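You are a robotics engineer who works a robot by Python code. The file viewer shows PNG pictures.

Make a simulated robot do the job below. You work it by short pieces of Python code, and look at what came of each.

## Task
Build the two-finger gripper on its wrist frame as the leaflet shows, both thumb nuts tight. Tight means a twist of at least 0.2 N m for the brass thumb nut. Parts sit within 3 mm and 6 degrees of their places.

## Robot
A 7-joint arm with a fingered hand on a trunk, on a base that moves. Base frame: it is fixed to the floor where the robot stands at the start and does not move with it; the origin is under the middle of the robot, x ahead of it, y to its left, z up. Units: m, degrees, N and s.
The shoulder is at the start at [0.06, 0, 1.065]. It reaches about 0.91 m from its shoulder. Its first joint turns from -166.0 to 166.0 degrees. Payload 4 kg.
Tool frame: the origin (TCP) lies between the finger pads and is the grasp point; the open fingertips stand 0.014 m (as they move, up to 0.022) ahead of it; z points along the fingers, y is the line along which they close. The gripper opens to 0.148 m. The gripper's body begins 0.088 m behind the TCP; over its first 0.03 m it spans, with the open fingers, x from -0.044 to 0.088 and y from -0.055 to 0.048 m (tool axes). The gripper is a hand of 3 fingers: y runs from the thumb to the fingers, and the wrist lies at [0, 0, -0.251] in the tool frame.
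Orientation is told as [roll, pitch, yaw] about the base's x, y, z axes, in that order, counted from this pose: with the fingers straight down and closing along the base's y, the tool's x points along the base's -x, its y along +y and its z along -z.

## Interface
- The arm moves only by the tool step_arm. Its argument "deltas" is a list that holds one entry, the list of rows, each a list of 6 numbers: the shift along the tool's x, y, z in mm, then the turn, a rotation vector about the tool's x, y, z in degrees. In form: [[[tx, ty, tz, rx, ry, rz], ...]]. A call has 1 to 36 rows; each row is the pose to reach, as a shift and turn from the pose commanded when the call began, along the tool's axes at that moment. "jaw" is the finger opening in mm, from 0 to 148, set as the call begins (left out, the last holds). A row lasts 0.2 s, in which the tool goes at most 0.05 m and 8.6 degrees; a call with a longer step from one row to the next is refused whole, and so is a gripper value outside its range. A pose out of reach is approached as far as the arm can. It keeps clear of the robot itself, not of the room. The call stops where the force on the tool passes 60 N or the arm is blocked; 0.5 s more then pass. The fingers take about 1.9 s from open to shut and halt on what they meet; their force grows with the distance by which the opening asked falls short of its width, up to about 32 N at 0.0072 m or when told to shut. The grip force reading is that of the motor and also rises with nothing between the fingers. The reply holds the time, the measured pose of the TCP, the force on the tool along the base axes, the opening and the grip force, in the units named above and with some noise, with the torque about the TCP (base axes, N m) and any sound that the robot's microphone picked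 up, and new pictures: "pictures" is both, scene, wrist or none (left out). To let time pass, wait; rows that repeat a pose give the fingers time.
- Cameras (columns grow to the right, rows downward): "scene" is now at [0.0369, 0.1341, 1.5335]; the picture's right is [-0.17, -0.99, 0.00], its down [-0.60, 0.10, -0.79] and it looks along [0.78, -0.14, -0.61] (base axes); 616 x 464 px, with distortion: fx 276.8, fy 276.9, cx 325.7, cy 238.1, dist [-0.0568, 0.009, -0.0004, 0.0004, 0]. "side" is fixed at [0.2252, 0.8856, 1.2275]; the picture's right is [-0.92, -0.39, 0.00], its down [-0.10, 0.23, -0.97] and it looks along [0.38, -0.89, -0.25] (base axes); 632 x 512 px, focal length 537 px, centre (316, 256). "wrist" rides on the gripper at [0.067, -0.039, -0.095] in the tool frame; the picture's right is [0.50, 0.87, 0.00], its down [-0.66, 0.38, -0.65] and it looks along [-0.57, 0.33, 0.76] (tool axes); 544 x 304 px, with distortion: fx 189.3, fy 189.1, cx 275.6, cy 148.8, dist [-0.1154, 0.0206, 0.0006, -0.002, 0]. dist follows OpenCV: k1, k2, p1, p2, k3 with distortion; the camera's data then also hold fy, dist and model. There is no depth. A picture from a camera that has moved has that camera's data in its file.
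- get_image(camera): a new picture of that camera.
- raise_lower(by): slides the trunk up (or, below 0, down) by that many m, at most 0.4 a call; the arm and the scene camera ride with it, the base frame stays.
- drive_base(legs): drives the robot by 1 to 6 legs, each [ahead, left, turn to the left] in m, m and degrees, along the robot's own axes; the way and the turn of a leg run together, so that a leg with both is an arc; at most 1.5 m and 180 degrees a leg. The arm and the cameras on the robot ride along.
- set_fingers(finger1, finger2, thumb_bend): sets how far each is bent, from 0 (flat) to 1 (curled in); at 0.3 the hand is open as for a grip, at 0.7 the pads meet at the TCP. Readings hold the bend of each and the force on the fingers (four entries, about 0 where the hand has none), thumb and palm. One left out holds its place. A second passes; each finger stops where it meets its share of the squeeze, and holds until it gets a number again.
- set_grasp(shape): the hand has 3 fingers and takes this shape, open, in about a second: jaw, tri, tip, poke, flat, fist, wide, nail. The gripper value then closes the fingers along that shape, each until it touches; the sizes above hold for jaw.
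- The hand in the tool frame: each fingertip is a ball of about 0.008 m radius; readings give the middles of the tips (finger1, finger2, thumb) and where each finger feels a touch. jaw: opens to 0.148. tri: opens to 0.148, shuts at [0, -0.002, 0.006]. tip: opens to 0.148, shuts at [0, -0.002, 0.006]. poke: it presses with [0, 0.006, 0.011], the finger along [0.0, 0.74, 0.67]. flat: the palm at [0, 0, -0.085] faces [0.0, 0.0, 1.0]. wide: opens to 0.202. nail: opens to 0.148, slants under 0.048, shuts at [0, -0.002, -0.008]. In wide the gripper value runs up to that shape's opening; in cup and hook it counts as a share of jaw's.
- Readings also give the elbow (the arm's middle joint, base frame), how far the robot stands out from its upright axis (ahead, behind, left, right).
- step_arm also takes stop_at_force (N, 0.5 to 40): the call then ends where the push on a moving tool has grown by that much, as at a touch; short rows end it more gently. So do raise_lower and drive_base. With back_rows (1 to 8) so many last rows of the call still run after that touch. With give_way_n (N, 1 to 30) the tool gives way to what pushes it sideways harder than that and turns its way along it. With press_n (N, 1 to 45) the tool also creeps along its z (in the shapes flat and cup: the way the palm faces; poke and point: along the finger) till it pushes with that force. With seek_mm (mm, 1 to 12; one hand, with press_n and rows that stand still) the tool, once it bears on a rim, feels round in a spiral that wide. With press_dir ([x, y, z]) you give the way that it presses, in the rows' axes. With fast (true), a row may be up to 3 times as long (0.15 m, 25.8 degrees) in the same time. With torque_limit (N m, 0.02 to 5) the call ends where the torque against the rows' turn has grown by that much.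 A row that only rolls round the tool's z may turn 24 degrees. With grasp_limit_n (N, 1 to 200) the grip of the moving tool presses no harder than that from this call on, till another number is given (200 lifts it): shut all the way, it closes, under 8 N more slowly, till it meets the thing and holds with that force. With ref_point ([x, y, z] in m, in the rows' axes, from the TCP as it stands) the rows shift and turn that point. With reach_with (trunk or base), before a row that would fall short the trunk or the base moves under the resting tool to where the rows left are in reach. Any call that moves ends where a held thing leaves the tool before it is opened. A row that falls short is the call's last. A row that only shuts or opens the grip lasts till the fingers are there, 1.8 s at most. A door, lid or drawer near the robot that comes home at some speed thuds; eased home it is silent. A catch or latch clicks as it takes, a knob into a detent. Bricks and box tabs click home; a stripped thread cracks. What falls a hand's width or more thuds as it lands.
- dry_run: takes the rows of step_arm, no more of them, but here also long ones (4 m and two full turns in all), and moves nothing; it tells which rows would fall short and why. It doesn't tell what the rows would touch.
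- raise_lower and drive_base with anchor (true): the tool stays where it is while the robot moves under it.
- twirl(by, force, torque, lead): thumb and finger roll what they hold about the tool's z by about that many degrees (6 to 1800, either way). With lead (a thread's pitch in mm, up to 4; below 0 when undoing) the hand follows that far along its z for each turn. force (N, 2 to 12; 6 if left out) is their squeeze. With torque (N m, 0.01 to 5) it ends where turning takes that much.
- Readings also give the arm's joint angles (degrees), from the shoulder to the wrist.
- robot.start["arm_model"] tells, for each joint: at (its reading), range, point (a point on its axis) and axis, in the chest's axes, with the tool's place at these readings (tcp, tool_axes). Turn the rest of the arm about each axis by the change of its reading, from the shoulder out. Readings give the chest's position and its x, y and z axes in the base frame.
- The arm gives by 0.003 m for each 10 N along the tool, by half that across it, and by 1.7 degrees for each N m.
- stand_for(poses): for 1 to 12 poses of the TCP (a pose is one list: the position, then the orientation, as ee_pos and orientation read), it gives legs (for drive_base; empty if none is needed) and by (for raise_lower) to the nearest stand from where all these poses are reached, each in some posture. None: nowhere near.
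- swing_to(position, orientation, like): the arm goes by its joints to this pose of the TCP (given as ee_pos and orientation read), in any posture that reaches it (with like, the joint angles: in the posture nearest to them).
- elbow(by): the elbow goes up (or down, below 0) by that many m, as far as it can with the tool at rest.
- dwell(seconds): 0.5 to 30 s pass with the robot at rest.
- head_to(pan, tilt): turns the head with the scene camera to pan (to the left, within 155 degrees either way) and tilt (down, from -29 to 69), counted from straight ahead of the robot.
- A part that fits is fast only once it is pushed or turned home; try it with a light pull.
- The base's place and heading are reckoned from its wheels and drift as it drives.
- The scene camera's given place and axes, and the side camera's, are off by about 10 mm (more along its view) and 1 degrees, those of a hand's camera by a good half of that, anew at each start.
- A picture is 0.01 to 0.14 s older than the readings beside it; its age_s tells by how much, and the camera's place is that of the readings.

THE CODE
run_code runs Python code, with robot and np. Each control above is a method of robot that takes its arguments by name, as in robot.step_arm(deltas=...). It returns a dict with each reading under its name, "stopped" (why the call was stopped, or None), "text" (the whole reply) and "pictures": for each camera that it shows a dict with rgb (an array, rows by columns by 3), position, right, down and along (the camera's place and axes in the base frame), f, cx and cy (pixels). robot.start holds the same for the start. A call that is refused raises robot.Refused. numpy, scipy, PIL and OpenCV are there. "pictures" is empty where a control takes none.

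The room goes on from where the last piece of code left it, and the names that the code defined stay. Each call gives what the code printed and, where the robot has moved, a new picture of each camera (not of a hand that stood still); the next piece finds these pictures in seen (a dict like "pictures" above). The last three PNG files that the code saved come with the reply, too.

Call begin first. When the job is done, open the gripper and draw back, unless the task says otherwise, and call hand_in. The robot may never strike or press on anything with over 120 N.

Request:
begin()

```text
The code runs in /workdir/runs/start0.
time_s: 0.0
ee_pos: [0.1813, -0.2688, 1.1056]
orientation: [0.0, 0.0, 0.0]
ft_force: [-1.3, -0.1, -0.5]
moment: [-0.01, 0.01, 0.01]
grip_width: 0.148
grip_force: 0.0
shape: jaw
bend: [0.3, 0.3, 0.3]
finger forces: [0.1, 0.0, 0.0, 0.0, 0.0, 0.0]
fingertips: [[0.0709, 0.0412, 0.0064], [-0.0709, 0.0411, 0.006], [0.0002, -0.0817, 0.0063]]
joint angles: [-9.1, -25.2, -55.6, 115.4, -20.9, 80.2, -130.1]
elbow: [-0.0549, -0.0499, 1.3799]
trunk travel left (down, up): [-0.5, 0.09]
robot x, y, heading: [-0.0012, -0.0011, 0.1]
stands out: [0.264, 0.285, 0.324, 0.359]
chest position: [-0.0002, -0.0005, 1.064]
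chest axes: [[1.0, 0.0, 0.0001], [0.0, 1.0, 0.0], [-0.0001, 0.0, 1.0]]
head pan, tilt: [-9.9, 37.7]
at 0 s; pictures: scene, wrist, side
```

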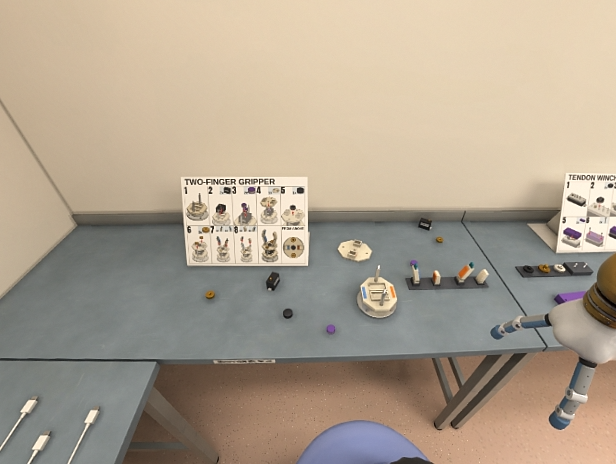

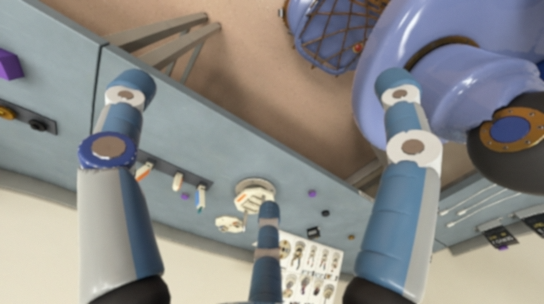

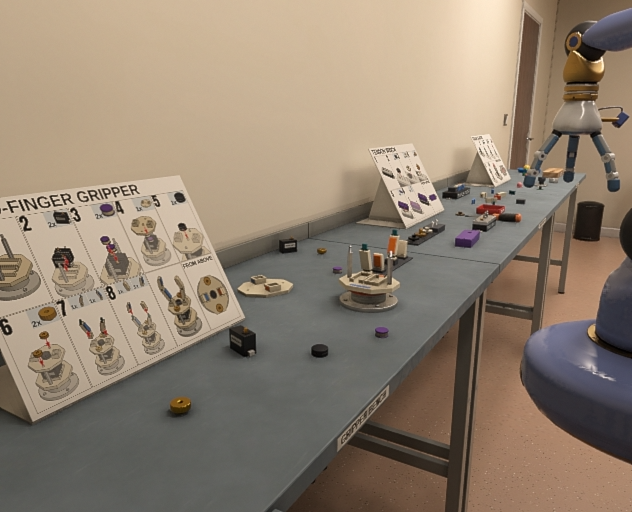

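```python
import cv2, json
from PIL import Image
s=robot.start
print(s.keys())
for k,v in s.items():
    if k not in('pictures','text'): print(k,v)
for c,p in s['pictures'].items():
    print(c,{k:v for k,v in p.items() if k!='rgb'})
def crop(p,box,scale,name):
    im=Image.fromarray(p['rgb'] if isinstance(p,dict) else p).crop(box)
    im=im.resize((int(im.width*scale),int(im.height*scale)),Image.LANCZOS)
    im.save(name)
crop(s['pictures']['scene'],(170,165,330,275),7,'a.png')
crop(s['pictures']['side'],(0,165,260,425),4,'b.png')
crop(s['pictures']['scene'],(320,205,510,345),6,'c.png')
```

```text
dict_keys(['stopped', 'text', 'time_s', 'ee_pos', 'orientation', 'ft_force', 'moment', 'grip_width', 'grip_force', 'shape', 'bend', 'finger forces', 'fingertips', 'joint angles', 'elbow', 'trunk travel left (down, up)', 'robot x, y, heading', 'stands out', 'chest position', 'chest axes', 'head pan, tilt', 'pictures', 'arm_model'])
stopped None
time_s 0.0
ee_pos [0.1813, -0.2688, 1.1056]
orientation [0.0, 0.0, 0.0]
ft_force [-1.3, -0.1, -0.5]
moment [-0.01, 0.01, 0.01]
grip_width 0.148
grip_force 0.0
shape jaw
bend [0.3, 0.3, 0.3]
finger forces [0.1, 0.0, 0.0, 0.0, 0.0, 0.0]
fingertips [[0.0709, 0.0412, 0.0064], [-0.0709, 0.0411, 0.006], [0.0002, -0.0817, 0.0063]]
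joint angles [-9.1, -25.2, -55.6, 115.4, -20.9, 80.2, -130.1]
elbow [-0.0549, -0.0499, 1.3799]
trunk travel left (down, up) [-0.5, 0.09]
robot x, y, heading [-0.0012, -0.0011, 0.1]
stands out [0.264, 0.285, 0.324, 0.359]
chest position [-0.0002, -0.0005, 1.064]
chest axes [[1.0, 0.0, 0.0001], [0.0, 1.0, 0.0], [-0.0001, 0.0, 1.0]]
head pan, tilt [-9.9, 37.7]
arm_model {'at': [-9.14, -25.22, -55.65, 115.37, -20.92, 80.2, -130.07], 'range': [[-164.0, 164.0], [-84.0, 118.0], [-147.0, 147.0], [2.0, 147.0], [-164.0, 164.0], [-115.0, 115.0], [-172.0, 172.0]], 'point': [[0.0601, 0.0, -0.1617], [0.0601, 0.0, 0.0002], [0.0176, -0.0068, 0.0915], [-0.0583, -0.0496, 0.3135], [0.0158, -0.1289, 0.3295], [0.1816, -0.2684, 0.292], [0.1816, -0.2684, 0.222]], 'axis': [[-0.0001, 0.0, -1.0], [-0.1589, 0.9873, 0.0], [-0.4206, -0.0677, 0.9047], [0.6478, 0.6757, 0.3518], [0.7541, -0.6342, -0.1703], [0.6436, 0.7653, -0.0001], [-0.0001, 0.0, -1.0]], 'slides': [False, False, False, False, False, False, False], 'tcp': [0.1816, -0.2684, 0.0413], 'tool_axes': [[-1.0, 0.0, 0.0001], [0.0, 1.0, 0.0], [-0.0001, 0.0, -1.0]]}
scene {'position': array([0.0369, 0.1341, 1.5335]), 'right': array([-0.1712, -0.9852,  0.    ]), 'down': array([-0.6023,  0.1047, -0.7914]), 'along': array([ 0.7797, -0.1355, -0.6113]), 'f': 276.8, 'cx': 325.7, 'cy': 238.1, 'fy': 276.9, 'dist': array([-0.0568,  0.009 , -0.0004,  0.0004,  0.    ]), 'model': 'radial', 'age_s': 0.107}
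wrist {'position': array([ 0.1126, -0.3072,  1.2009]), 'right': array([-5.001e-01,  8.659e-01,  3.000e-04]), 'down': array([0.6552, 0.3781, 0.654 ]), 'along': array([ 0.5662,  0.3272, -0.7564]), 'f': 189.3, 'cx': 275.6, 'cy': 148.8, 'fy': 189.1, 'dist': array([-0.1154,  0.0206,  0.0006, -0.002 ,  0.    ]), 'model': 'radial', 'age_s': 0.096}
side {'position': array([0.2252, 0.8856, 1.2275]), 'right': array([-0.919 , -0.3942,  0.    ]), 'down': array([-0.1001,  0.2333, -0.9672]), 'along': array([ 0.3813, -0.8889, -0.2539]), 'f': 537.1, 'cx': 316.0, 'cy': 256.0, 'age_s': 0.091}
at 0 s; pictures: a.png, b.png, c.png
```

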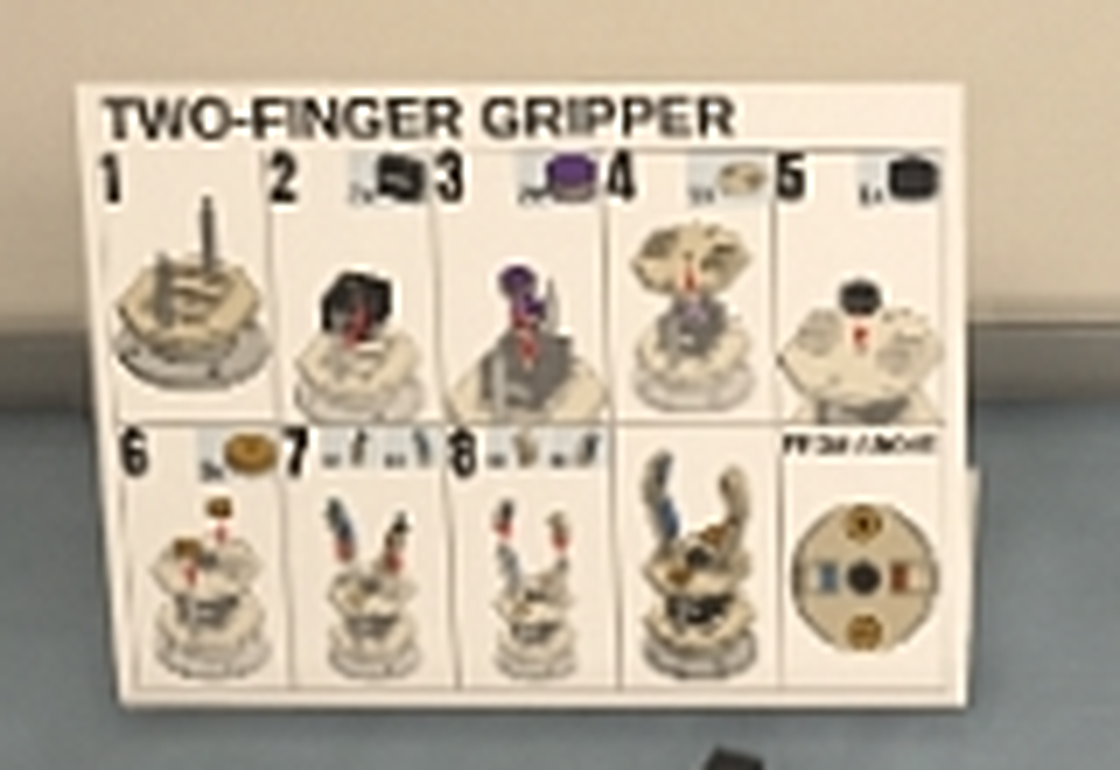

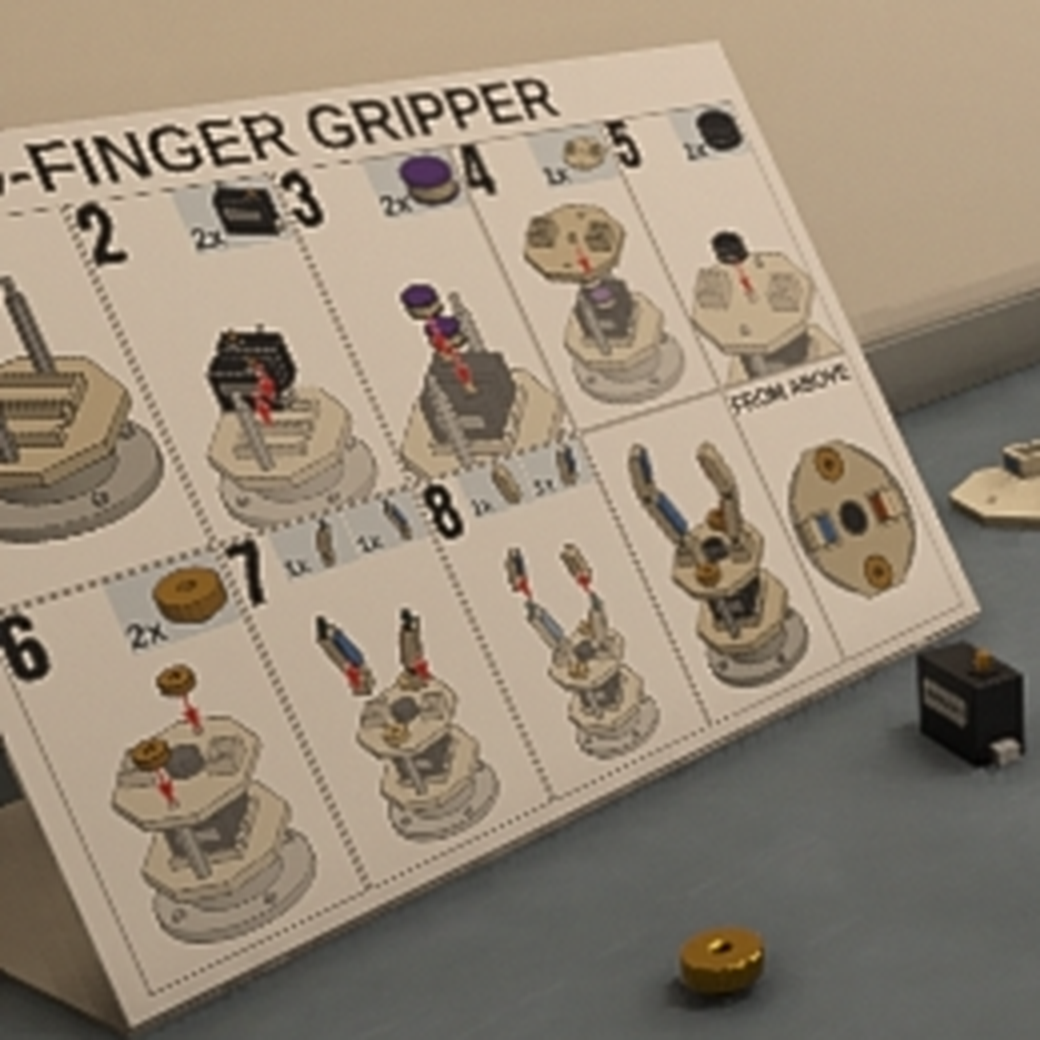

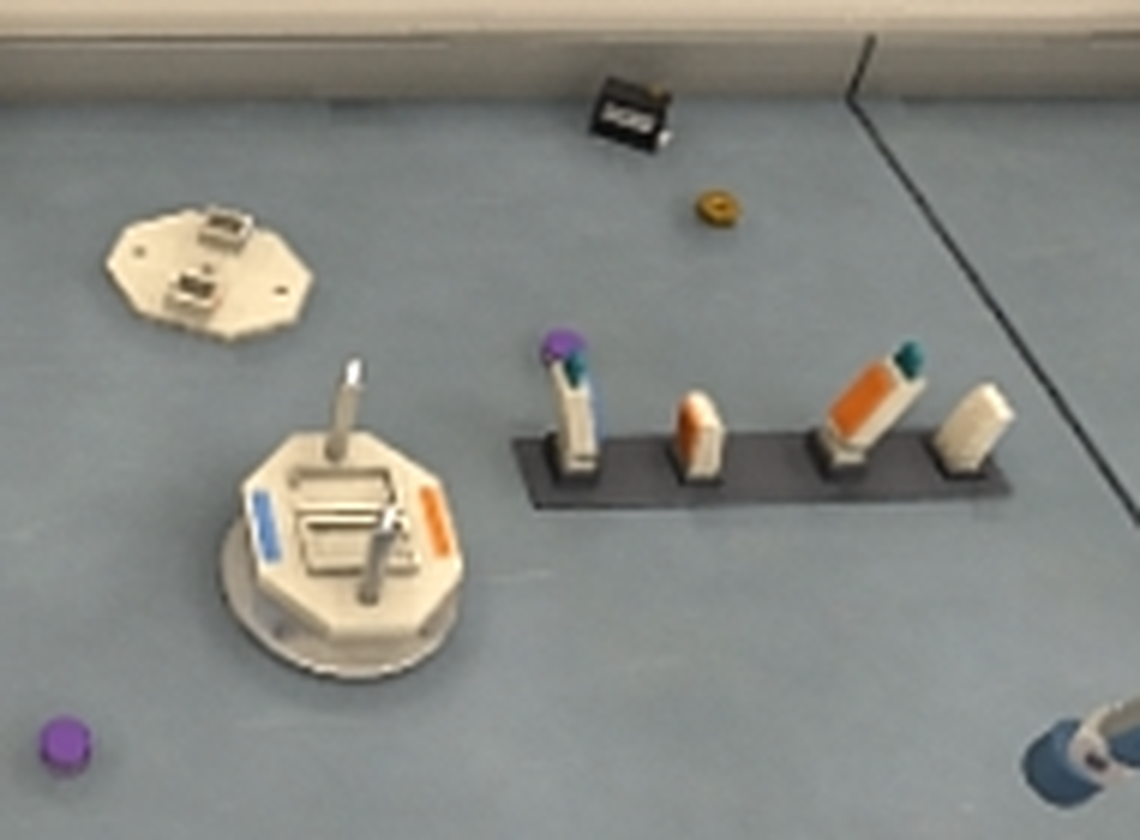

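```python
from scipy.spatial.transform import Rotation as Rot
from scipy.optimize import least_squares
np.set_printoptions(precision=4,suppress=True)
def Kd(p):
    K=np.array([[p['f'],0,p['cx']],[0,p.get('fy',p['f']),p['cy']],[0,0,1.]])
    return K,np.array(p.get('dist',np.zeros(5)),float)
def camR(p):
    R=np.stack([p['right'],p['down'],p['along']],1)
    U,_,Vt=np.linalg.svd(R); return U@Vt
def ray(p,uv):
    K,d=Kd(p)
    x=cv2.undistortPointsIter(np.array([[uv]],float),K,d,None,None,(3,100,1e-9))[0,0]
    v=camR(p)@np.array([x[0],x[1],1]); return np.array(p['position']),v/np.linalg.norm(v)
def proj(p,P):
    P=np.atleast_2d(np.array(P,float)); K,d=Kd(p)
    Q=(P-p['position'])@camR(p)
    uv,_=cv2.projectPoints(Q,np.zeros(3),np.zeros(3),K,d)
    return uv[:,0].squeeze()
def onz(p,uv,z):
    o,v=ray(p,uv); return o+v*(z-o[2])/v[2]
def tri(obs):
    A=np.zeros((3,3));b=np.zeros(3)
    for p,uv in obs:
        o,v=ray(p,uv);M=np.eye(3)-np.outer(v,v);A+=M;b+=M@o
    X=np.linalg.solve(A,b)
    return X,[np.round(proj(p,X)-uv,1) for p,uv in obs]
S=s['pictures']['scene'];D=s['pictures']['side']
for n,a,b in [('nut1',(210.5,294),(180.5,403)),('pad',(288,312.5),(319.5,348)),('spool1',(331,328.5),(381,329.5)),('nut2',(439.5,239.5),(322,250)),('servo1',(273,281),(242.5,340)),('servo2',(425,224),(288,245)),('spool2',(414,262.5),(337,268.5)),('plate',(355,250),(265,288))]:
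    print(n,tri([(S,a),(D,b)]))
crop(D,(220,220,440,370),5,'a.png')
```

```text
nut1 (array([0.6383, 0.3854, 0.8778]), [array([0.6, 3.9]), array([-6.4, -6.9])])
pad (array([0.5389, 0.1559, 0.873 ]), [array([0.4, 3. ]), array([-3.9, -3.6])])
spool1 (array([0.4691, 0.0434, 0.8713]), [array([0.3, 2.3]), array([-2.8, -2.3])])
nut2 (array([ 0.7843, -0.4468,  0.8713]), [array([0.5, 1.9]), array([-1.9, -2.1])])
servo1 (array([0.6588, 0.1938, 0.8833]), [array([0.6, 3.2]), array([-4.4, -4.7])])
servo2 (array([ 0.8807, -0.4301,  0.8804]), [array([0.5, 1.9]), array([-1.8, -2.1])])
spool2 (array([ 0.681 , -0.2943,  0.8694]), [array([0.5, 2. ]), array([-2.1, -2.1])])
plate (array([ 0.7817, -0.1076,  0.8657]), [array([0.6, 2.9]), array([-3.3, -3.7])])
at 0 s; pictures: a.png
```

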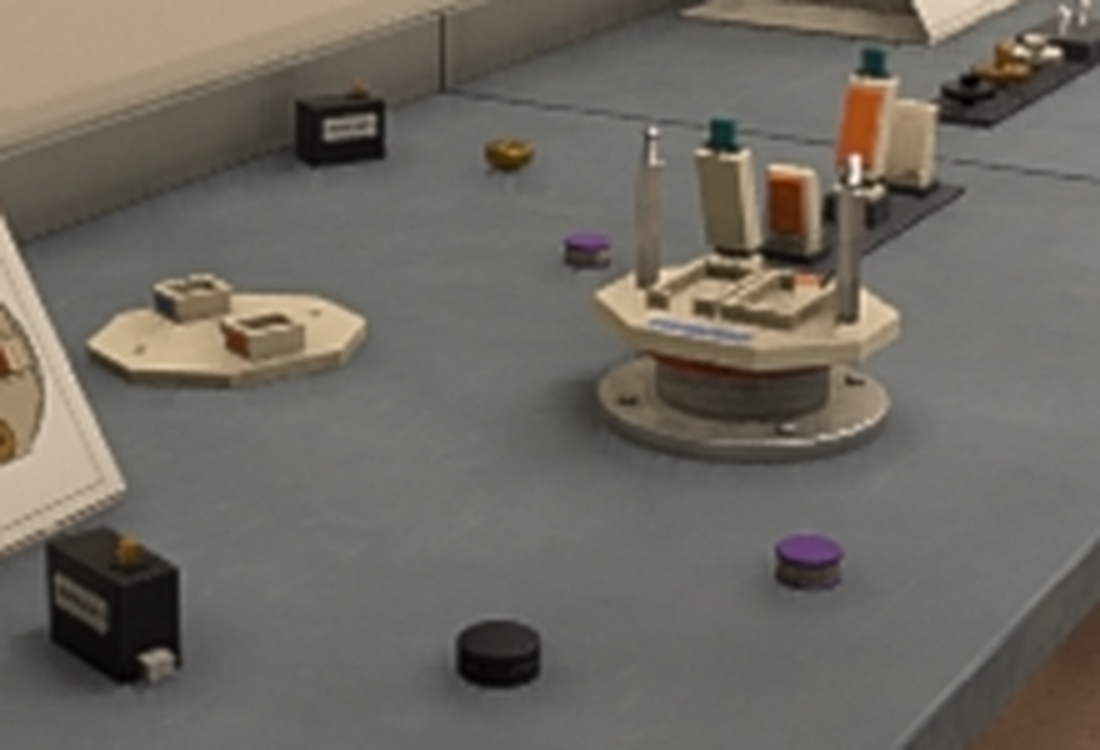

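```python
for n,uv in [('edgeL',(215,359.5)),('edgeR',(540,351)),('lBL',(187,265.5)),('lBR',(307,266)),('wallL',(100,225)),('wallR',(460,221)),('frame',(378,303)),('rackL',(407,284)),('rackR',(487,284))]:
    print(n,onz(S,uv,0.86))
print(tri([(S,(307.5,177)),(D,(179.5,175.5))]))
print(tri([(S,(307,266)),(D,(245,317))]))
print(tri([(S,(187,265.5)),(D,(33,422))]))
print('postfar',tri([(S,(379,265.5)),(D,(350.3,245.5))]))
print('postnear',tri([(S,(385,290)),(D,(391,251.5))]))
for i in range(4):
    r=robot.dwell(seconds=0.5); print(r['ee_pos'],r['orientation'],r['ft_force'],r['joint angles'],r['chest position'],r['robot x, y, heading'])
print(r['text'])
```

```text
edgeL [0.4415 0.3529 0.86  ]
edgeR [ 0.3107 -0.4952  0.86  ]
lBL [0.8228 0.501  0.86  ]
lBR [0.7488 0.0773 0.86  ]
wallL [1.159 0.95  0.86 ]
wallR [ 0.9157 -0.6165  0.86  ]
frame [ 0.5479 -0.1174  0.86  ]
rackL [ 0.6064 -0.2366  0.86  ]
rackR [ 0.5573 -0.5016  0.86  ]
(array([0.8739, 0.0463, 1.1262]), [array([1. , 3.4]), array([-3.3, -5.3])])
(array([0.7223, 0.0779, 0.8716]), [array([0.6, 2.8]), array([-3.5, -3.9])])
(array([0.7847, 0.4855, 0.8739]), [array([1. , 4.1]), array([-7.6, -8.9])])
postfar (array([ 0.5851, -0.1201,  0.9743]), [array([0.5, 2.1]), array([-2.1, -2.1])])
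postnear (array([ 0.4952, -0.1067,  0.9725]), [array([0.4, 1.8]), array([-1.8, -1.6])])
[0.1814, -0.2688, 1.1056] [0.0, 0.0, 0.0] [0.9, -0.6, -0.4] [-9.1, -25.2, -55.6, 115.4, -20.9, 80.2, -130.1] [-0.0002, -0.0005, 1.064] [-0.0012, -0.0011, 0.1]
[0.1813, -0.2688, 1.1056] [0.0, 0.0, 0.0] [0.2, 0.6, -0.5] [-9.1, -25.2, -55.6, 115.4, -20.9, 80.2, -130.1] [-0.0002, -0.0005, 1.064] [-0.0012, -0.0011, 0.1]
[0.1814, -0.2688, 1.1056] [0.0, 0.0, 0.0] [-0.1, 0.3, -0.2] [-9.1, -25.2, -55.6, 115.4, -20.9, 80.2, -130.1] [-0.0002, -0.0005, 1.064] [-0.0012, -0.0011, 0.1]
[0.1813, -0.2688, 1.1056] [0.0, 0.0, 0.0] [0.0, 0.2, -0.3] [-9.1, -25.2, -55.6, 115.4, -20.9, 80.2, -130.1] [-0.0002, -0.0005, 1.064] [-0.0012, -0.0011, 0.1]
time_s: 2.0
ee_pos: [0.1813, -0.2688, 1.1056]
orientation: [0.0, 0.0, 0.0]
ft_force: [0.0, 0.2, -0.3]
mean force: [0.19, 0.38, 0.13]
moment: [0.01, 0.03, 0.01]
grip_width: 0.148
grip_force: 0.1
shape: jaw
bend: [0.3, 0.3, 0.3]
finger forces: [0.0, 0.0, 0.1, 0.0, 0.1, 0.0]
fingertips: [[0.0709, 0.0412, 0.0064], [-0.0709, 0.0411, 0.006], [0.0002, -0.0817, 0.0063]]
joint angles: [-9.1, -25.2, -55.6, 115.4, -20.9, 80.2, -130.1]
elbow: [-0.0549, -0.0499, 1.3799]
trunk travel left (down, up): [-0.5, 0.09]
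robot x, y, heading: [-0.0012, -0.0011, 0.1]
stands out: [0.264, 0.285, 0.324, 0.359]
chest position: [-0.0002, -0.0005, 1.064]
chest axes: [[1.0, 0.0, 0.0001], [0.0, 1.0, 0.0], [-0.0001, 0.0, 1.0]]
head pan, tilt: [-9.9, 37.7]
at 2 s; pictures: scene, wrist, side
```

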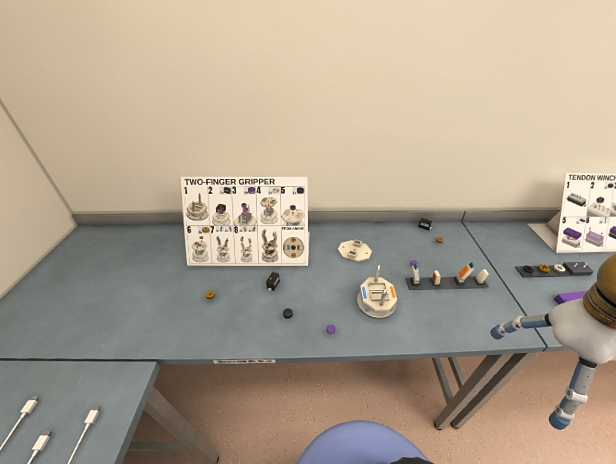

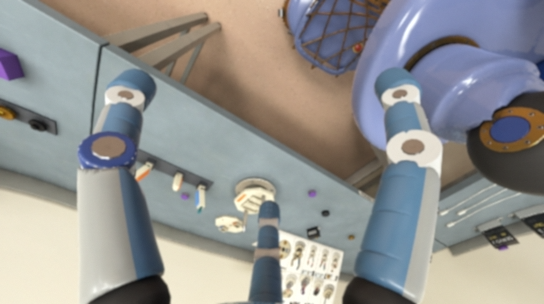

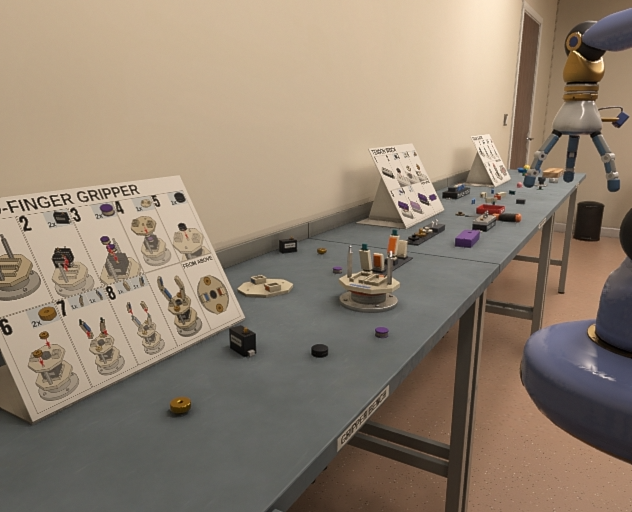

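```python
R0=np.diag([-1.,1,-1])
def R_of(o): return Rot.from_euler('xyz',o,degrees=True).as_matrix()@R0
def ori_of(R): return Rot.from_matrix(R@R0).as_euler('xyz',degrees=True)
def Rz(a): return Rot.from_euler('z',a,degrees=True).as_matrix()
def Rax(ax,a): 
    ax=np.array(ax,float); return Rot.from_rotvec(ax/np.linalg.norm(ax)*np.radians(a)).as_matrix()
last=r
def upd(r):
    global last; last=r; return r
def pose(r=None):
    r=r or last; return np.array(r['ee_pos']),R_of(r['orientation'])
def show(r=None):
    r=r or last
    print('t',r['time_s'],'pos',r['ee_pos'],'ori',r['orientation'],'F',r.get('mean force',r['ft_force']),'M',r['moment'],'w',r['grip_width'],'gf',r['grip_force'],'stop',r['stopped'])
    known=('time_s','ee_pos','orientation','ft_force','mean force','moment','grip_','shape','bend','finger forces','fingertips','joint angles','elbow','trunk travel','robot x','stands out','chest','head pan')
    for l in r['text'].split('\n'):
        if not l.startswith(known): print('   >>',l)
def rows_to(P,R,step=0.03,astep=7,frm=None):
    p0,Rc=frm or pose()
    d=Rc.T@(np.array(P)-p0); rv=Rot.from_matrix(Rc.T@R).as_rotvec(degrees=True)
    n=max(1,int(np.ceil(max(np.linalg.norm(d)/step,np.linalg.norm(rv)/astep))))
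    return [list(np.r_[d*1000*(i+1)/n,rv*(i+1)/n]) for i in range(n)]
def move(P,R=None,step=0.03,astep=7,quiet=True,**kw):
    if R is None: R=pose()[1]
    R=np.array(R,float)
    if R.shape==(3,): R=R_of(R)
    while True:
        rows=rows_to(P,R,step,astep)
        r=upd(robot.step_arm(deltas=[rows[:36]],**kw))
        if len(rows)<=36 or r['stopped']: break
    if r['stopped'] or not quiet: show(r)
    return r
def dry(P,R):
    R=np.array(R,float)
    if R.shape==(3,): R=R_of(R)
    return robot.dry_run(deltas=[rows_to(P,R,0.05,10)[:36]])['text']
AM=s['arm_model']
def fk(q,chest=None,pts=False):
    T=np.eye(4);P=[]
    for i in range(7):
        a=np.array(AM['axis'][i]);p=np.array(AM['point'][i])
        P.append(T[:3,:3]@p+T[:3,3])
        Ri=Rax(a,q[i]-AM['at'][i]);Ti=np.eye(4);Ti[:3,:3]=Ri;Ti[:3,3]=p-Ri@p
        T=T@Ti
    if chest is None: chest=(np.array(last['chest position']),np.array(last['chest axes']).T)
    c,Rc=chest
    pos=c+Rc@(T[:3,:3]@np.array(AM['tcp'])+T[:3,3]);R=Rc@T[:3,:3]@np.array(AM['tool_axes']).T
    if pts: return pos,R,np.array([c+Rc@x for x in P])
    return pos,R
print(fk(last['joint angles']))
W=s['pictures']['wrist'];p0,Rc=pose(s)
camT=Rc.T@(W['position']-p0);camRt=Rc.T@camR(W);print(camT,camRt)
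for P in [[0.88,-0.43,0.89],[0.784,-0.447,0.875],[0.78,-0.108,0.87],[0.638,0.385,0.875]]:
    print(robot.stand_for(poses=[P+[0,0,0]])['text'])
r=upd(robot.set_grasp(shape='wide'));show()
```

```text
(array([ 0.1814, -0.2687,  1.1052]), array([[-1.    , -0.0007, -0.0004],
       [-0.0007,  1.    ,  0.0002],
       [ 0.0004,  0.0002, -1.    ]]))
[ 0.0687 -0.0384 -0.0953] [[ 0.5001 -0.6552 -0.5662]
 [ 0.866   0.3781  0.3273]
 [-0.0003 -0.654   0.7565]]
legs: [[0.375, -0.15, 0.0]]
by: -0.2
legs: [[0.375, -0.15, 0.0]]
by: -0.2
legs: [[0.3, 0.0, 0.0]]
by: -0.2
legs: [[0.15, 0.075, 0.0]]
by: 0.0
t 2.9 pos [0.1813, -0.2688, 1.1056] ori [0.0, 0.0, 0.0] F [0.0, -0.3, 0.4] M [0.03, 0.02, -0.01] w 0.2012 gf 0.0 stop None
at 3 s; pictures: scene, wrist, side
```

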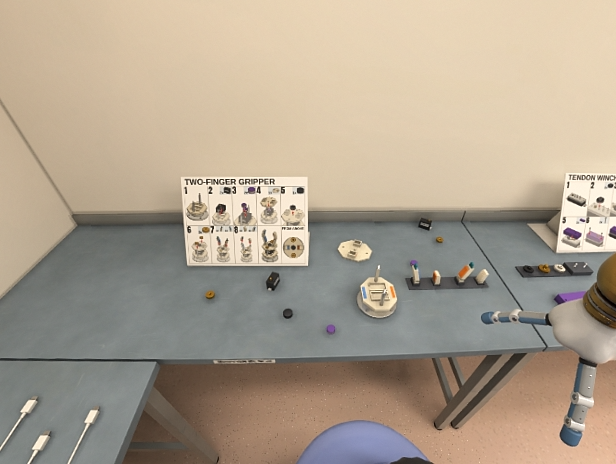

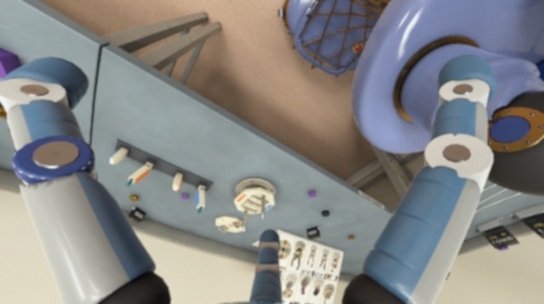

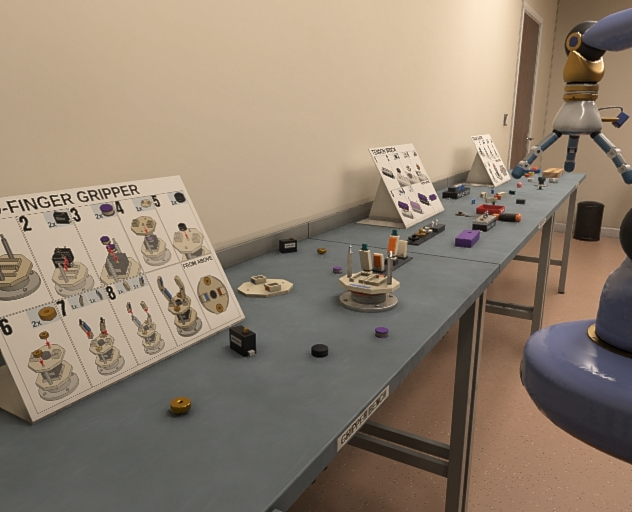

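```python
print(last['stands out'])
print(dry([0.42,-0.1,1.12],[0,0,-39]))
r=move([0.42,-0.1,1.12],[0,0,-39],quiet=False)
print(last['joint angles'],last['stands out'],last['elbow'],last['chest position'])
```

```text
[0.29, 0.285, 0.324, 0.387]
every row is in reach
fingertips at the last pose, as now bent (base frame): [[0.381, 0.003, 1.133], [0.529, -0.117, 1.133], [0.352, -0.184, 1.134]]
t 5.4 pos [0.4185, -0.0985, 1.1176] ori [-0.2, 0.1, -39.0] F [-0.7, -0.4, 0.2] M [0.01, -0.02, 0.01] w 0.2014 gf 0.1 stop None
   >> joints allow a turn about the tool's z of: [240.0, -100.0]
[-15.1, 2.5, -31.6, 99.8, 1.2, 78.4, -67.7] [0.539, 0.285, 0.324, 0.261] [0.1095, -0.0053, 1.402] [-0.0002, -0.0006, 1.064]
at 5 s; pictures: scene, wrist, side
```

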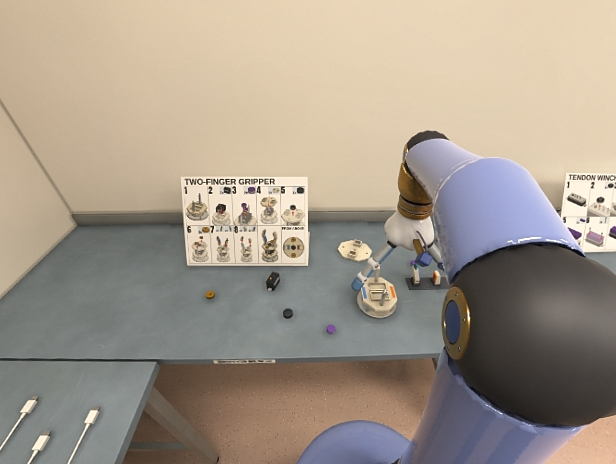

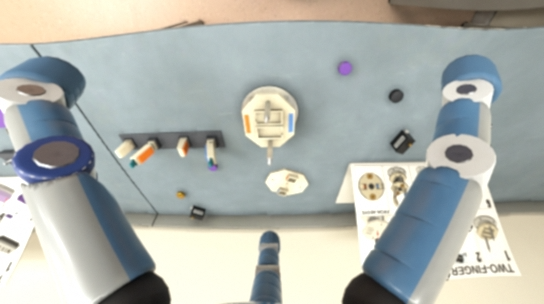

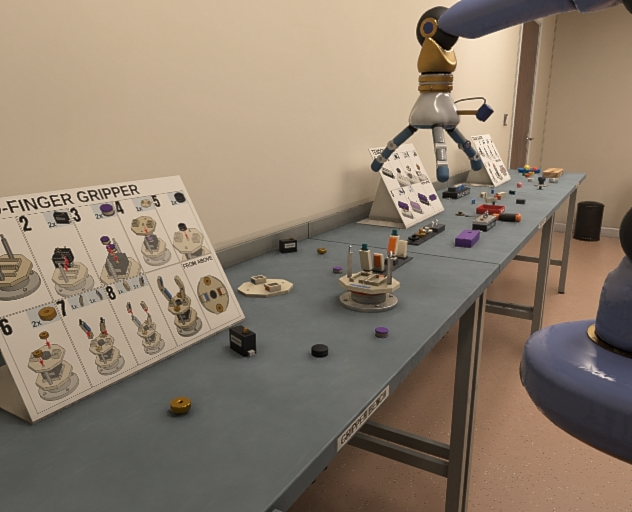

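```python
r=upd(robot.dwell(seconds=1));show()
r=upd(robot.drive_base(legs=[[0,0,-9],[0.08,0.04,0]]));show()
print(last['robot x, y, heading'],last['chest position'],last['chest axes'])
```

```text
t 6.4 pos [0.4186, -0.0983, 1.1179] ori [0.1, 0.2, -38.9] F [-0.05, -0.18, -0.17] M [0.03, 0.03, 0.0] w 0.2014 gf 0.1 stop None
t 8.4 pos [0.4801, -0.1358, 1.1182] ori [-0.2, 0.2, -48.0] F [-0.2, 0.4, -0.7] M [0.02, 0.0, -0.01] w 0.2014 gf 0.1 stop None
[0.0826, 0.0249, -9.0] [0.0824, 0.0277, 1.0645] [[0.9875, -0.1574, -0.0004], [0.1574, 0.9875, -0.0003], [0.0005, 0.0002, 1.0]]
at 8 s; pictures: scene, wrist, side
```

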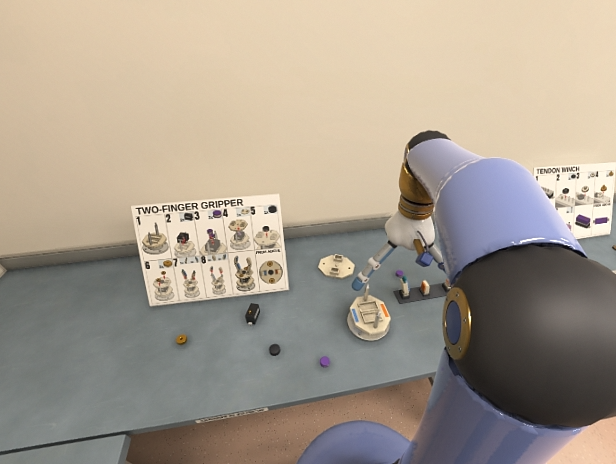

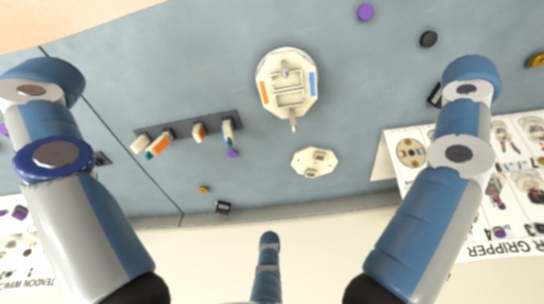

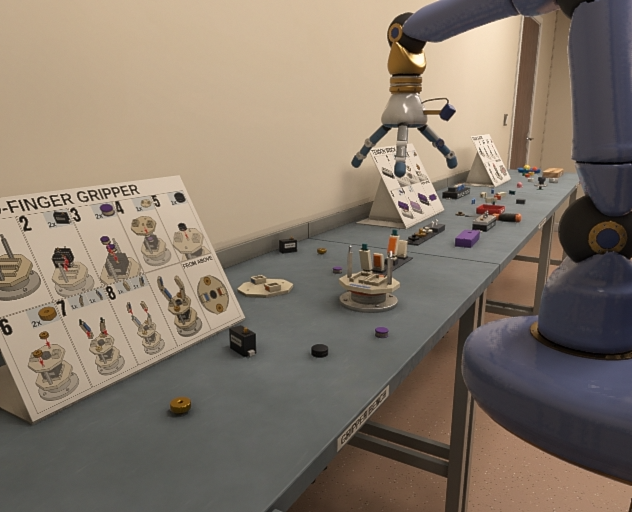

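```python
def unit(v): v=np.array(v,float); return v/np.linalg.norm(v)
def cam_pose(C,along,down):
    a=unit(along); d=unit(np.array(down,float)-a*(a@np.array(down,float))); rr=np.cross(d,a)
    R=np.stack([rr,d,a],1)@camRt.T
    return np.array(C)-R@camT,R
LOG=[]
def snap(cam='wrist',tag=''):
    r=robot.get_image(camera=cam); p=r['pictures'][cam]
    if 'ee_pos' in r: upd(r)
    p['tcp']=pose(); p['tag']=tag; p['cam']=cam; p['q']=last['joint angles']; p['base']=last['robot x, y, heading']; LOG.append(p); return p
def big(p,name,scale=3,rot=0,box=None):
    im=Image.fromarray(p['rgb'] if isinstance(p,dict) else p)
    if box: im=im.crop(box)
    im=im.resize((int(im.width*scale),int(im.height*scale)),Image.BICUBIC)
    if rot: im=im.rotate(rot,expand=True)
    im.save(name)
Lc=np.array([0.829,0.266,1.0]);Lr=unit([-0.062,-0.4076,0]);Lu=unit([0.1516,-0.0231,0.254]);Ln=np.cross(Lr,Lu);print(Ln)
P,R=cam_pose(Lc+0.27*Ln,-Ln,Lu);print(P,ori_of(R));print(dry(P,R))
r=move(P,R,quiet=False)
p=snap(tag='leaf');print(robot.get_image(camera='wrist').keys())
big(p,'a.png',3,180)
```

```text
[-0.8463  0.1287  0.5168]
[0.7035 0.284  1.0733] [  9.2389 -15.5558 -39.9272]
every row is in reach
fingertips at the last pose, as now bent (base frame): [[0.661, 0.386, 1.069], [0.802, 0.269, 1.12], [0.633, 0.199, 1.071]]
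t 12.1 pos [0.6996, 0.2845, 1.075] ori [9.3, -15.3, -39.9] F [0.1, -0.2, -0.4] M [0.03, -0.01, 0.0] w 0.2014 gf 0.2 stop None
   >> joints allow a turn about the tool's z of: [210.0, -160.0]
dict_keys(['stopped', 'text', 'taken', 'pictures'])
at 12 s; pictures: scene, wrist, side, a.png
```

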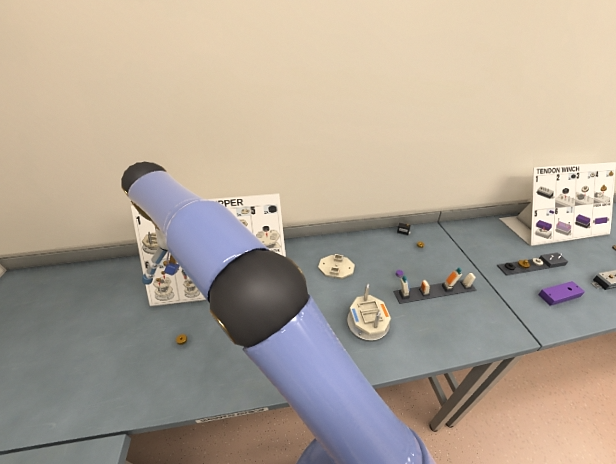

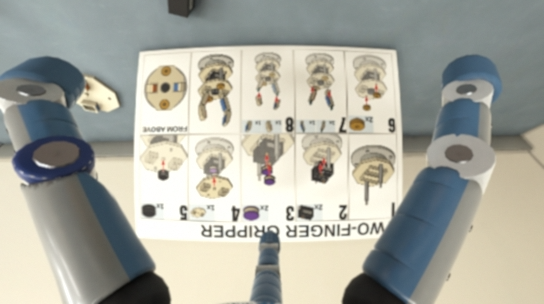

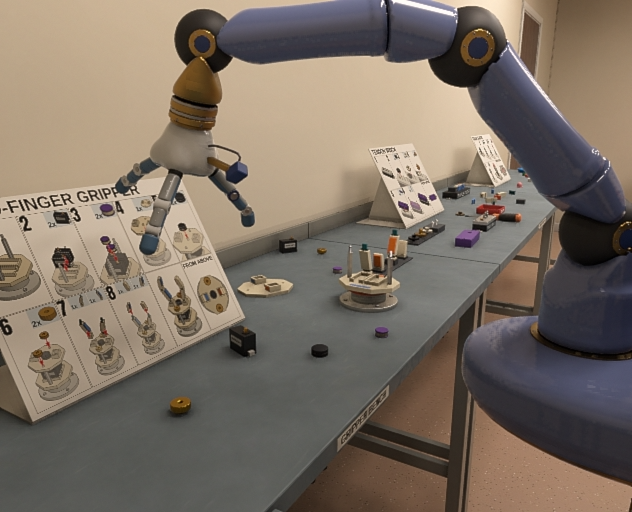

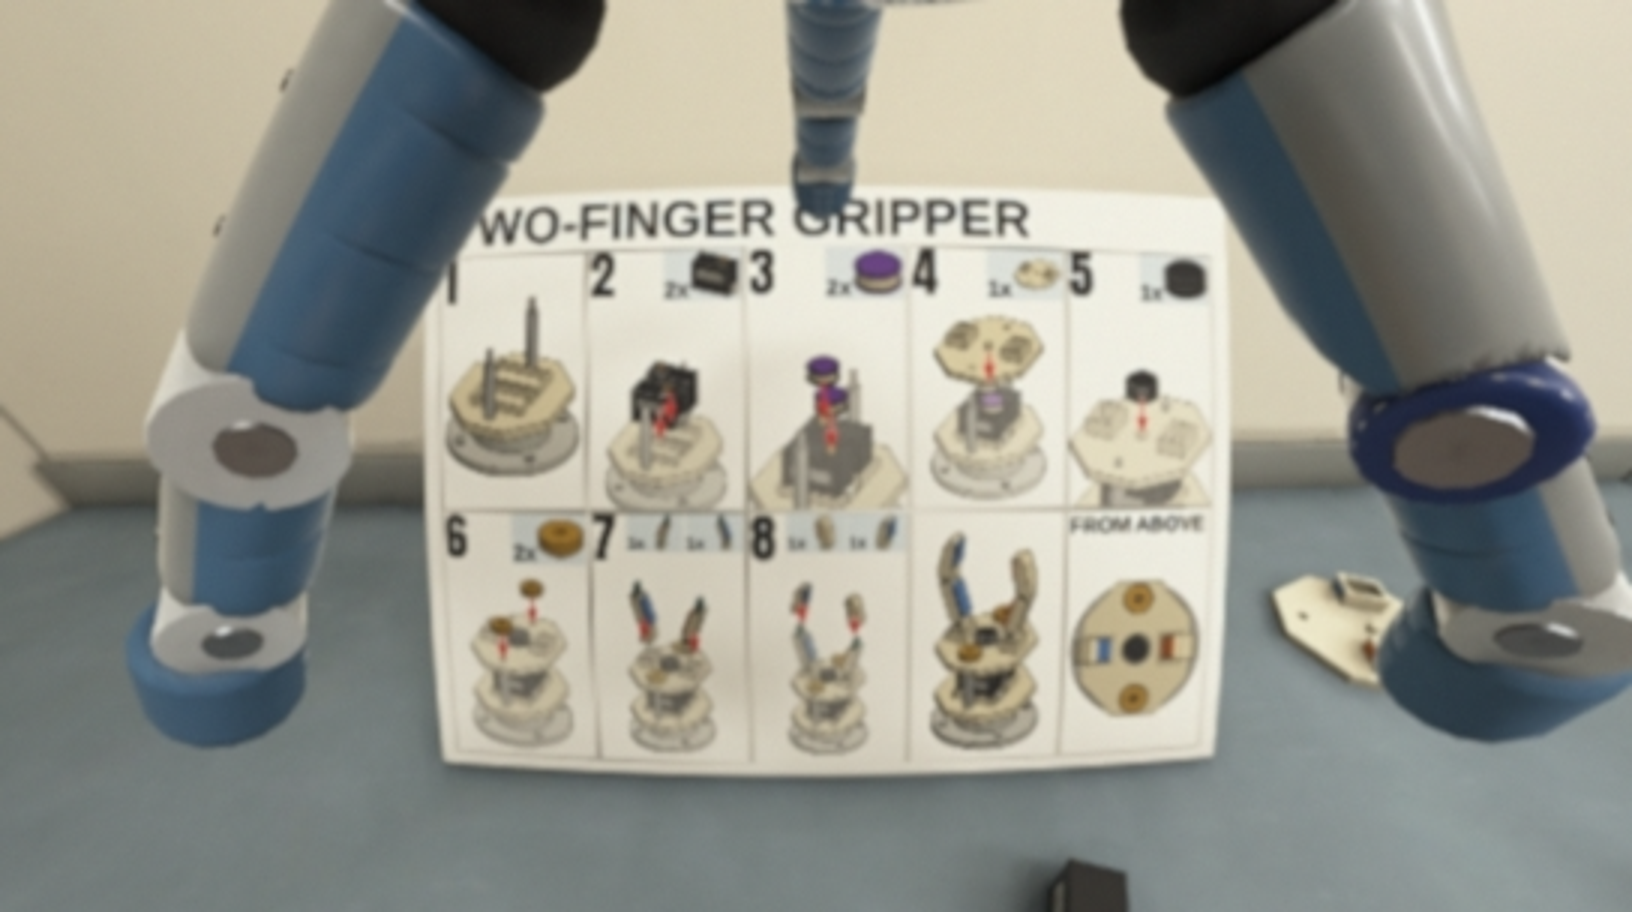

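```python
print(last['bend'],last['fingertips'])
# leaflet plane from this picture
p=LOG[-1]
def Ldist(X): return (np.array(X)-Lc)@Ln
P,R=pose(); print([Ldist(P+R@np.array(t)) for t in last['fingertips']])
r=upd(robot.set_fingers(finger1=0,finger2=0,thumb_bend=0));show();print(last['bend'],last['fingertips'])
P,R=pose(); print([Ldist(P+R@np.array(t)) for t in last['fingertips']])
```

```text
[0.05, 0.05, 0.0] [[0.0957, 0.0549, -0.0121], [-0.0948, 0.0549, -0.0121], [-0.0005, -0.1095, -0.0142]]
[np.float64(0.1963688397972643), np.float64(0.08787121372890033), np.float64(0.19684174069472304)]
t 12.9 pos [0.6997, 0.2845, 1.0749] ori [9.6, -15.3, -39.8] F [0.14, -0.19, -0.08] M [0.02, 0.04, 0.05] w 0.1799 gf 0.1 stop None
[0.0, 0.0, 0.0] [[0.097, 0.0558, -0.0147], [-0.0981, 0.0558, -0.0142], [-0.0003, -0.1122, -0.0151]]
[np.float64(0.19903039924330201), np.float64(0.08738921450300058), np.float64(0.1978162090278799)]
at 13 s; pictures: scene, wrist, side
```

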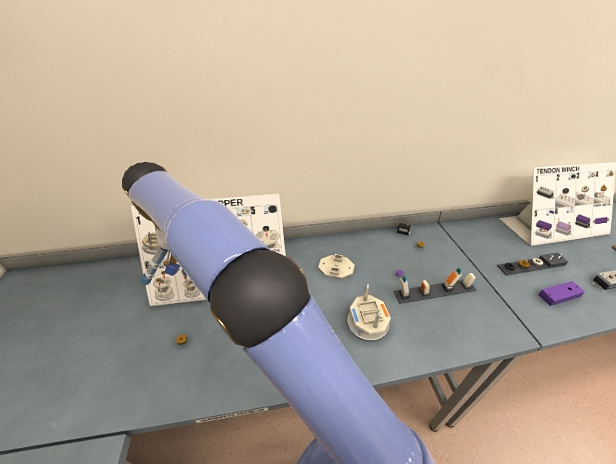

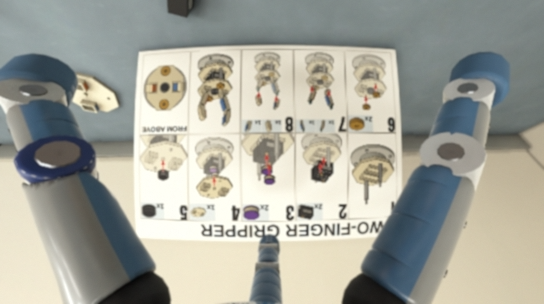

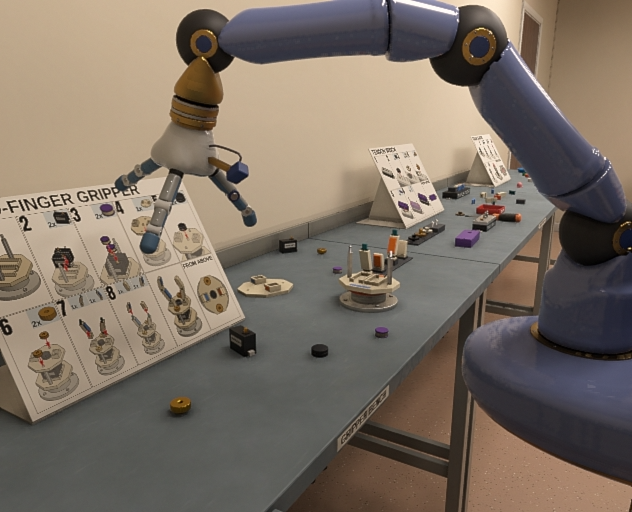

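```python
pw=snap(tag='leaf2')
for n,a,b in [('TR',(135,239),(179.5,175.5)),('BR',(138,50),(245,317)),('BL',(396,49),(33,422))]:
    X,e=tri([(pw,a),(D,b)]);print(n,X,e,Ldist(X))
def avg(n=6,tag='',cam='wrist'):
    p=snap(cam,tag=tag); acc=p['rgb'].astype(float)
    for i in range(n-1): acc+=robot.get_image(camera=cam)['pictures'][cam]['rgb']
    p['avg']=acc/n; return p
def rectify(p,O,ex,ey,w,h,res,key='avg'):
    # O: top-left point ; ex right, ey down
    xs,ys=np.meshgrid(np.arange(int(w/res))*res,np.arange(int(h/res))*res)
    X=O+xs[...,None]*ex+ys[...,None]*ey
    uv=proj(p,X.reshape(-1,3)).reshape(xs.shape+(2,)).astype(np.float32)
    return cv2.remap(np.array(p.get(key,p['rgb']),np.float32),uv[...,0],uv[...,1],cv2.INTER_CUBIC)
def sharp(a,s=1.2,k=1.5):
    a=np.array(a,np.float32); return np.clip(a+k*(a-cv2.GaussianBlur(a,(0,0),s)),0,255)
def sv(a,name): Image.fromarray(np.clip(a,0,255).astype(np.uint8)).save(name)
cdir=unit([camT[0],camT[1],0])
def tool_R(z,camside):
    z=unit(z); c=unit(np.array(camside,float)-z*(z@np.array(camside,float)))
    A=np.stack([c,np.cross(z,c),z],1); B=np.stack([cdir,np.cross([0,0,1],cdir),[0,0,1]],1)
    return A@B.T
RL=tool_R(-Ln,-Lu);print(ori_of(RL))
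P=Lc+0.07*Ln-0.08*Lr+0.07*Lu
print(dry(P,RL))
```

```text
TR [0.8834 0.0228 1.117 ] [array([ 1.4, -2.1]), array([ 0.5, -1.8])] -0.01688791220805943
BR [0.7215 0.0606 0.8584] [array([2.2, 1.1]), array([ 1.8, -0.3])] -0.008671840975856045
BL [0.7855 0.4756 0.855 ] [array([0.3, 0.7]), array([0.9, 0.6])] -0.011169545322349064
[ 38.9498 -48.3493 -55.8992]
every row is in reach
fingertips at the last pose, as now bent (base frame): [[0.794, 0.45, 1.053], [0.866, 0.343, 1.2], [0.765, 0.257, 1.057]]
at 13 s; pictures: scene, wrist, side
```

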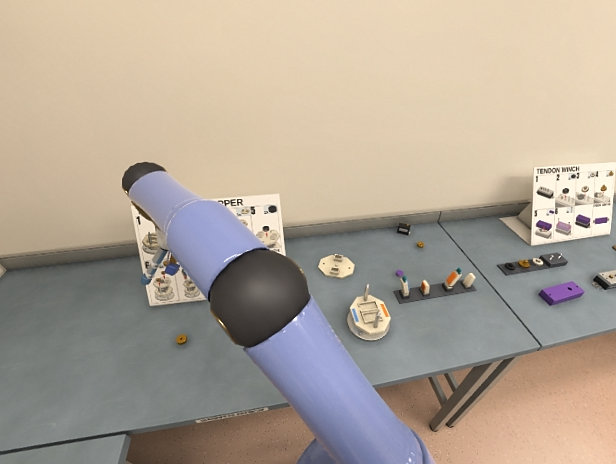

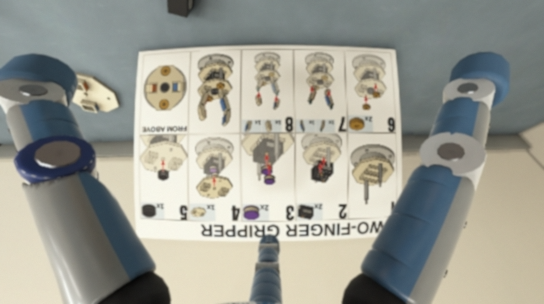

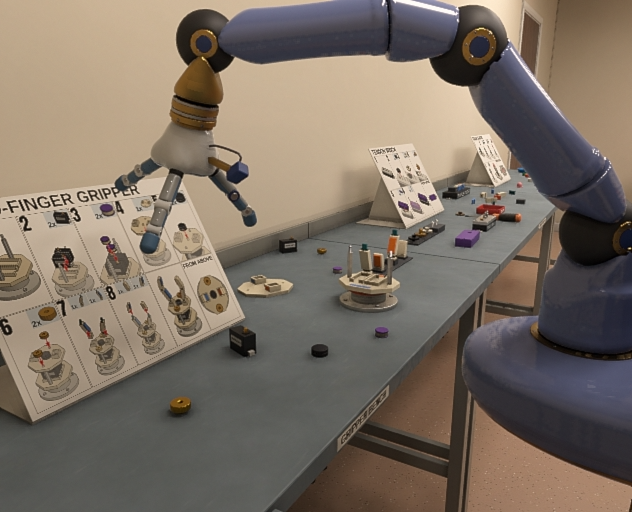

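```python
TRc=np.array([0.8834,0.0228,1.117]);BRc=np.array([0.7215,0.0606,0.8584]);BLc=np.array([0.7855,0.4756,0.855])
Lc=(TRc+BLc)/2;Lr=unit(BRc-BLc);Lu=unit(TRc-BRc);Lu=unit(Lu-Lr*(Lr@Lu));Ln=np.cross(Lr,Lu)
RL=tool_R(-Ln,-Lu)
move(Lc+0.09*Ln-0.06*Lr+0.06*Lu,RL)
def leafshot(a,b,name,d=0.025):
    move(Lc+d*Ln+a*Lr+b*Lu,RL,step=0.02,stop_at_force=4)
    p=avg(8,'leaf')
    im=rectify(p,Lc+(a-0.1)*Lr+(b+0.06)*Lu,Lr,-Lu,0.2,0.15,0.00016)
    sv(sharp(im,5,1.5),name); return p
pa=leafshot(-0.06,0.055,'a.png')
pb=leafshot(0.06,0.06,'b.png');show()
```

```text
t 23.0 pos [0.8351, 0.1871, 1.0503] ori [36.7, -47.3, -54.3] F [-0.2, -0.9, 0.1] M [0.01, 0.01, 0.03] w 0.1798 gf 0.1 stop None
   >> joints allow a turn about the tool's z of: [250.0, -200.0]
at 23 s; pictures: scene, wrist, side, a.png, b.png
```

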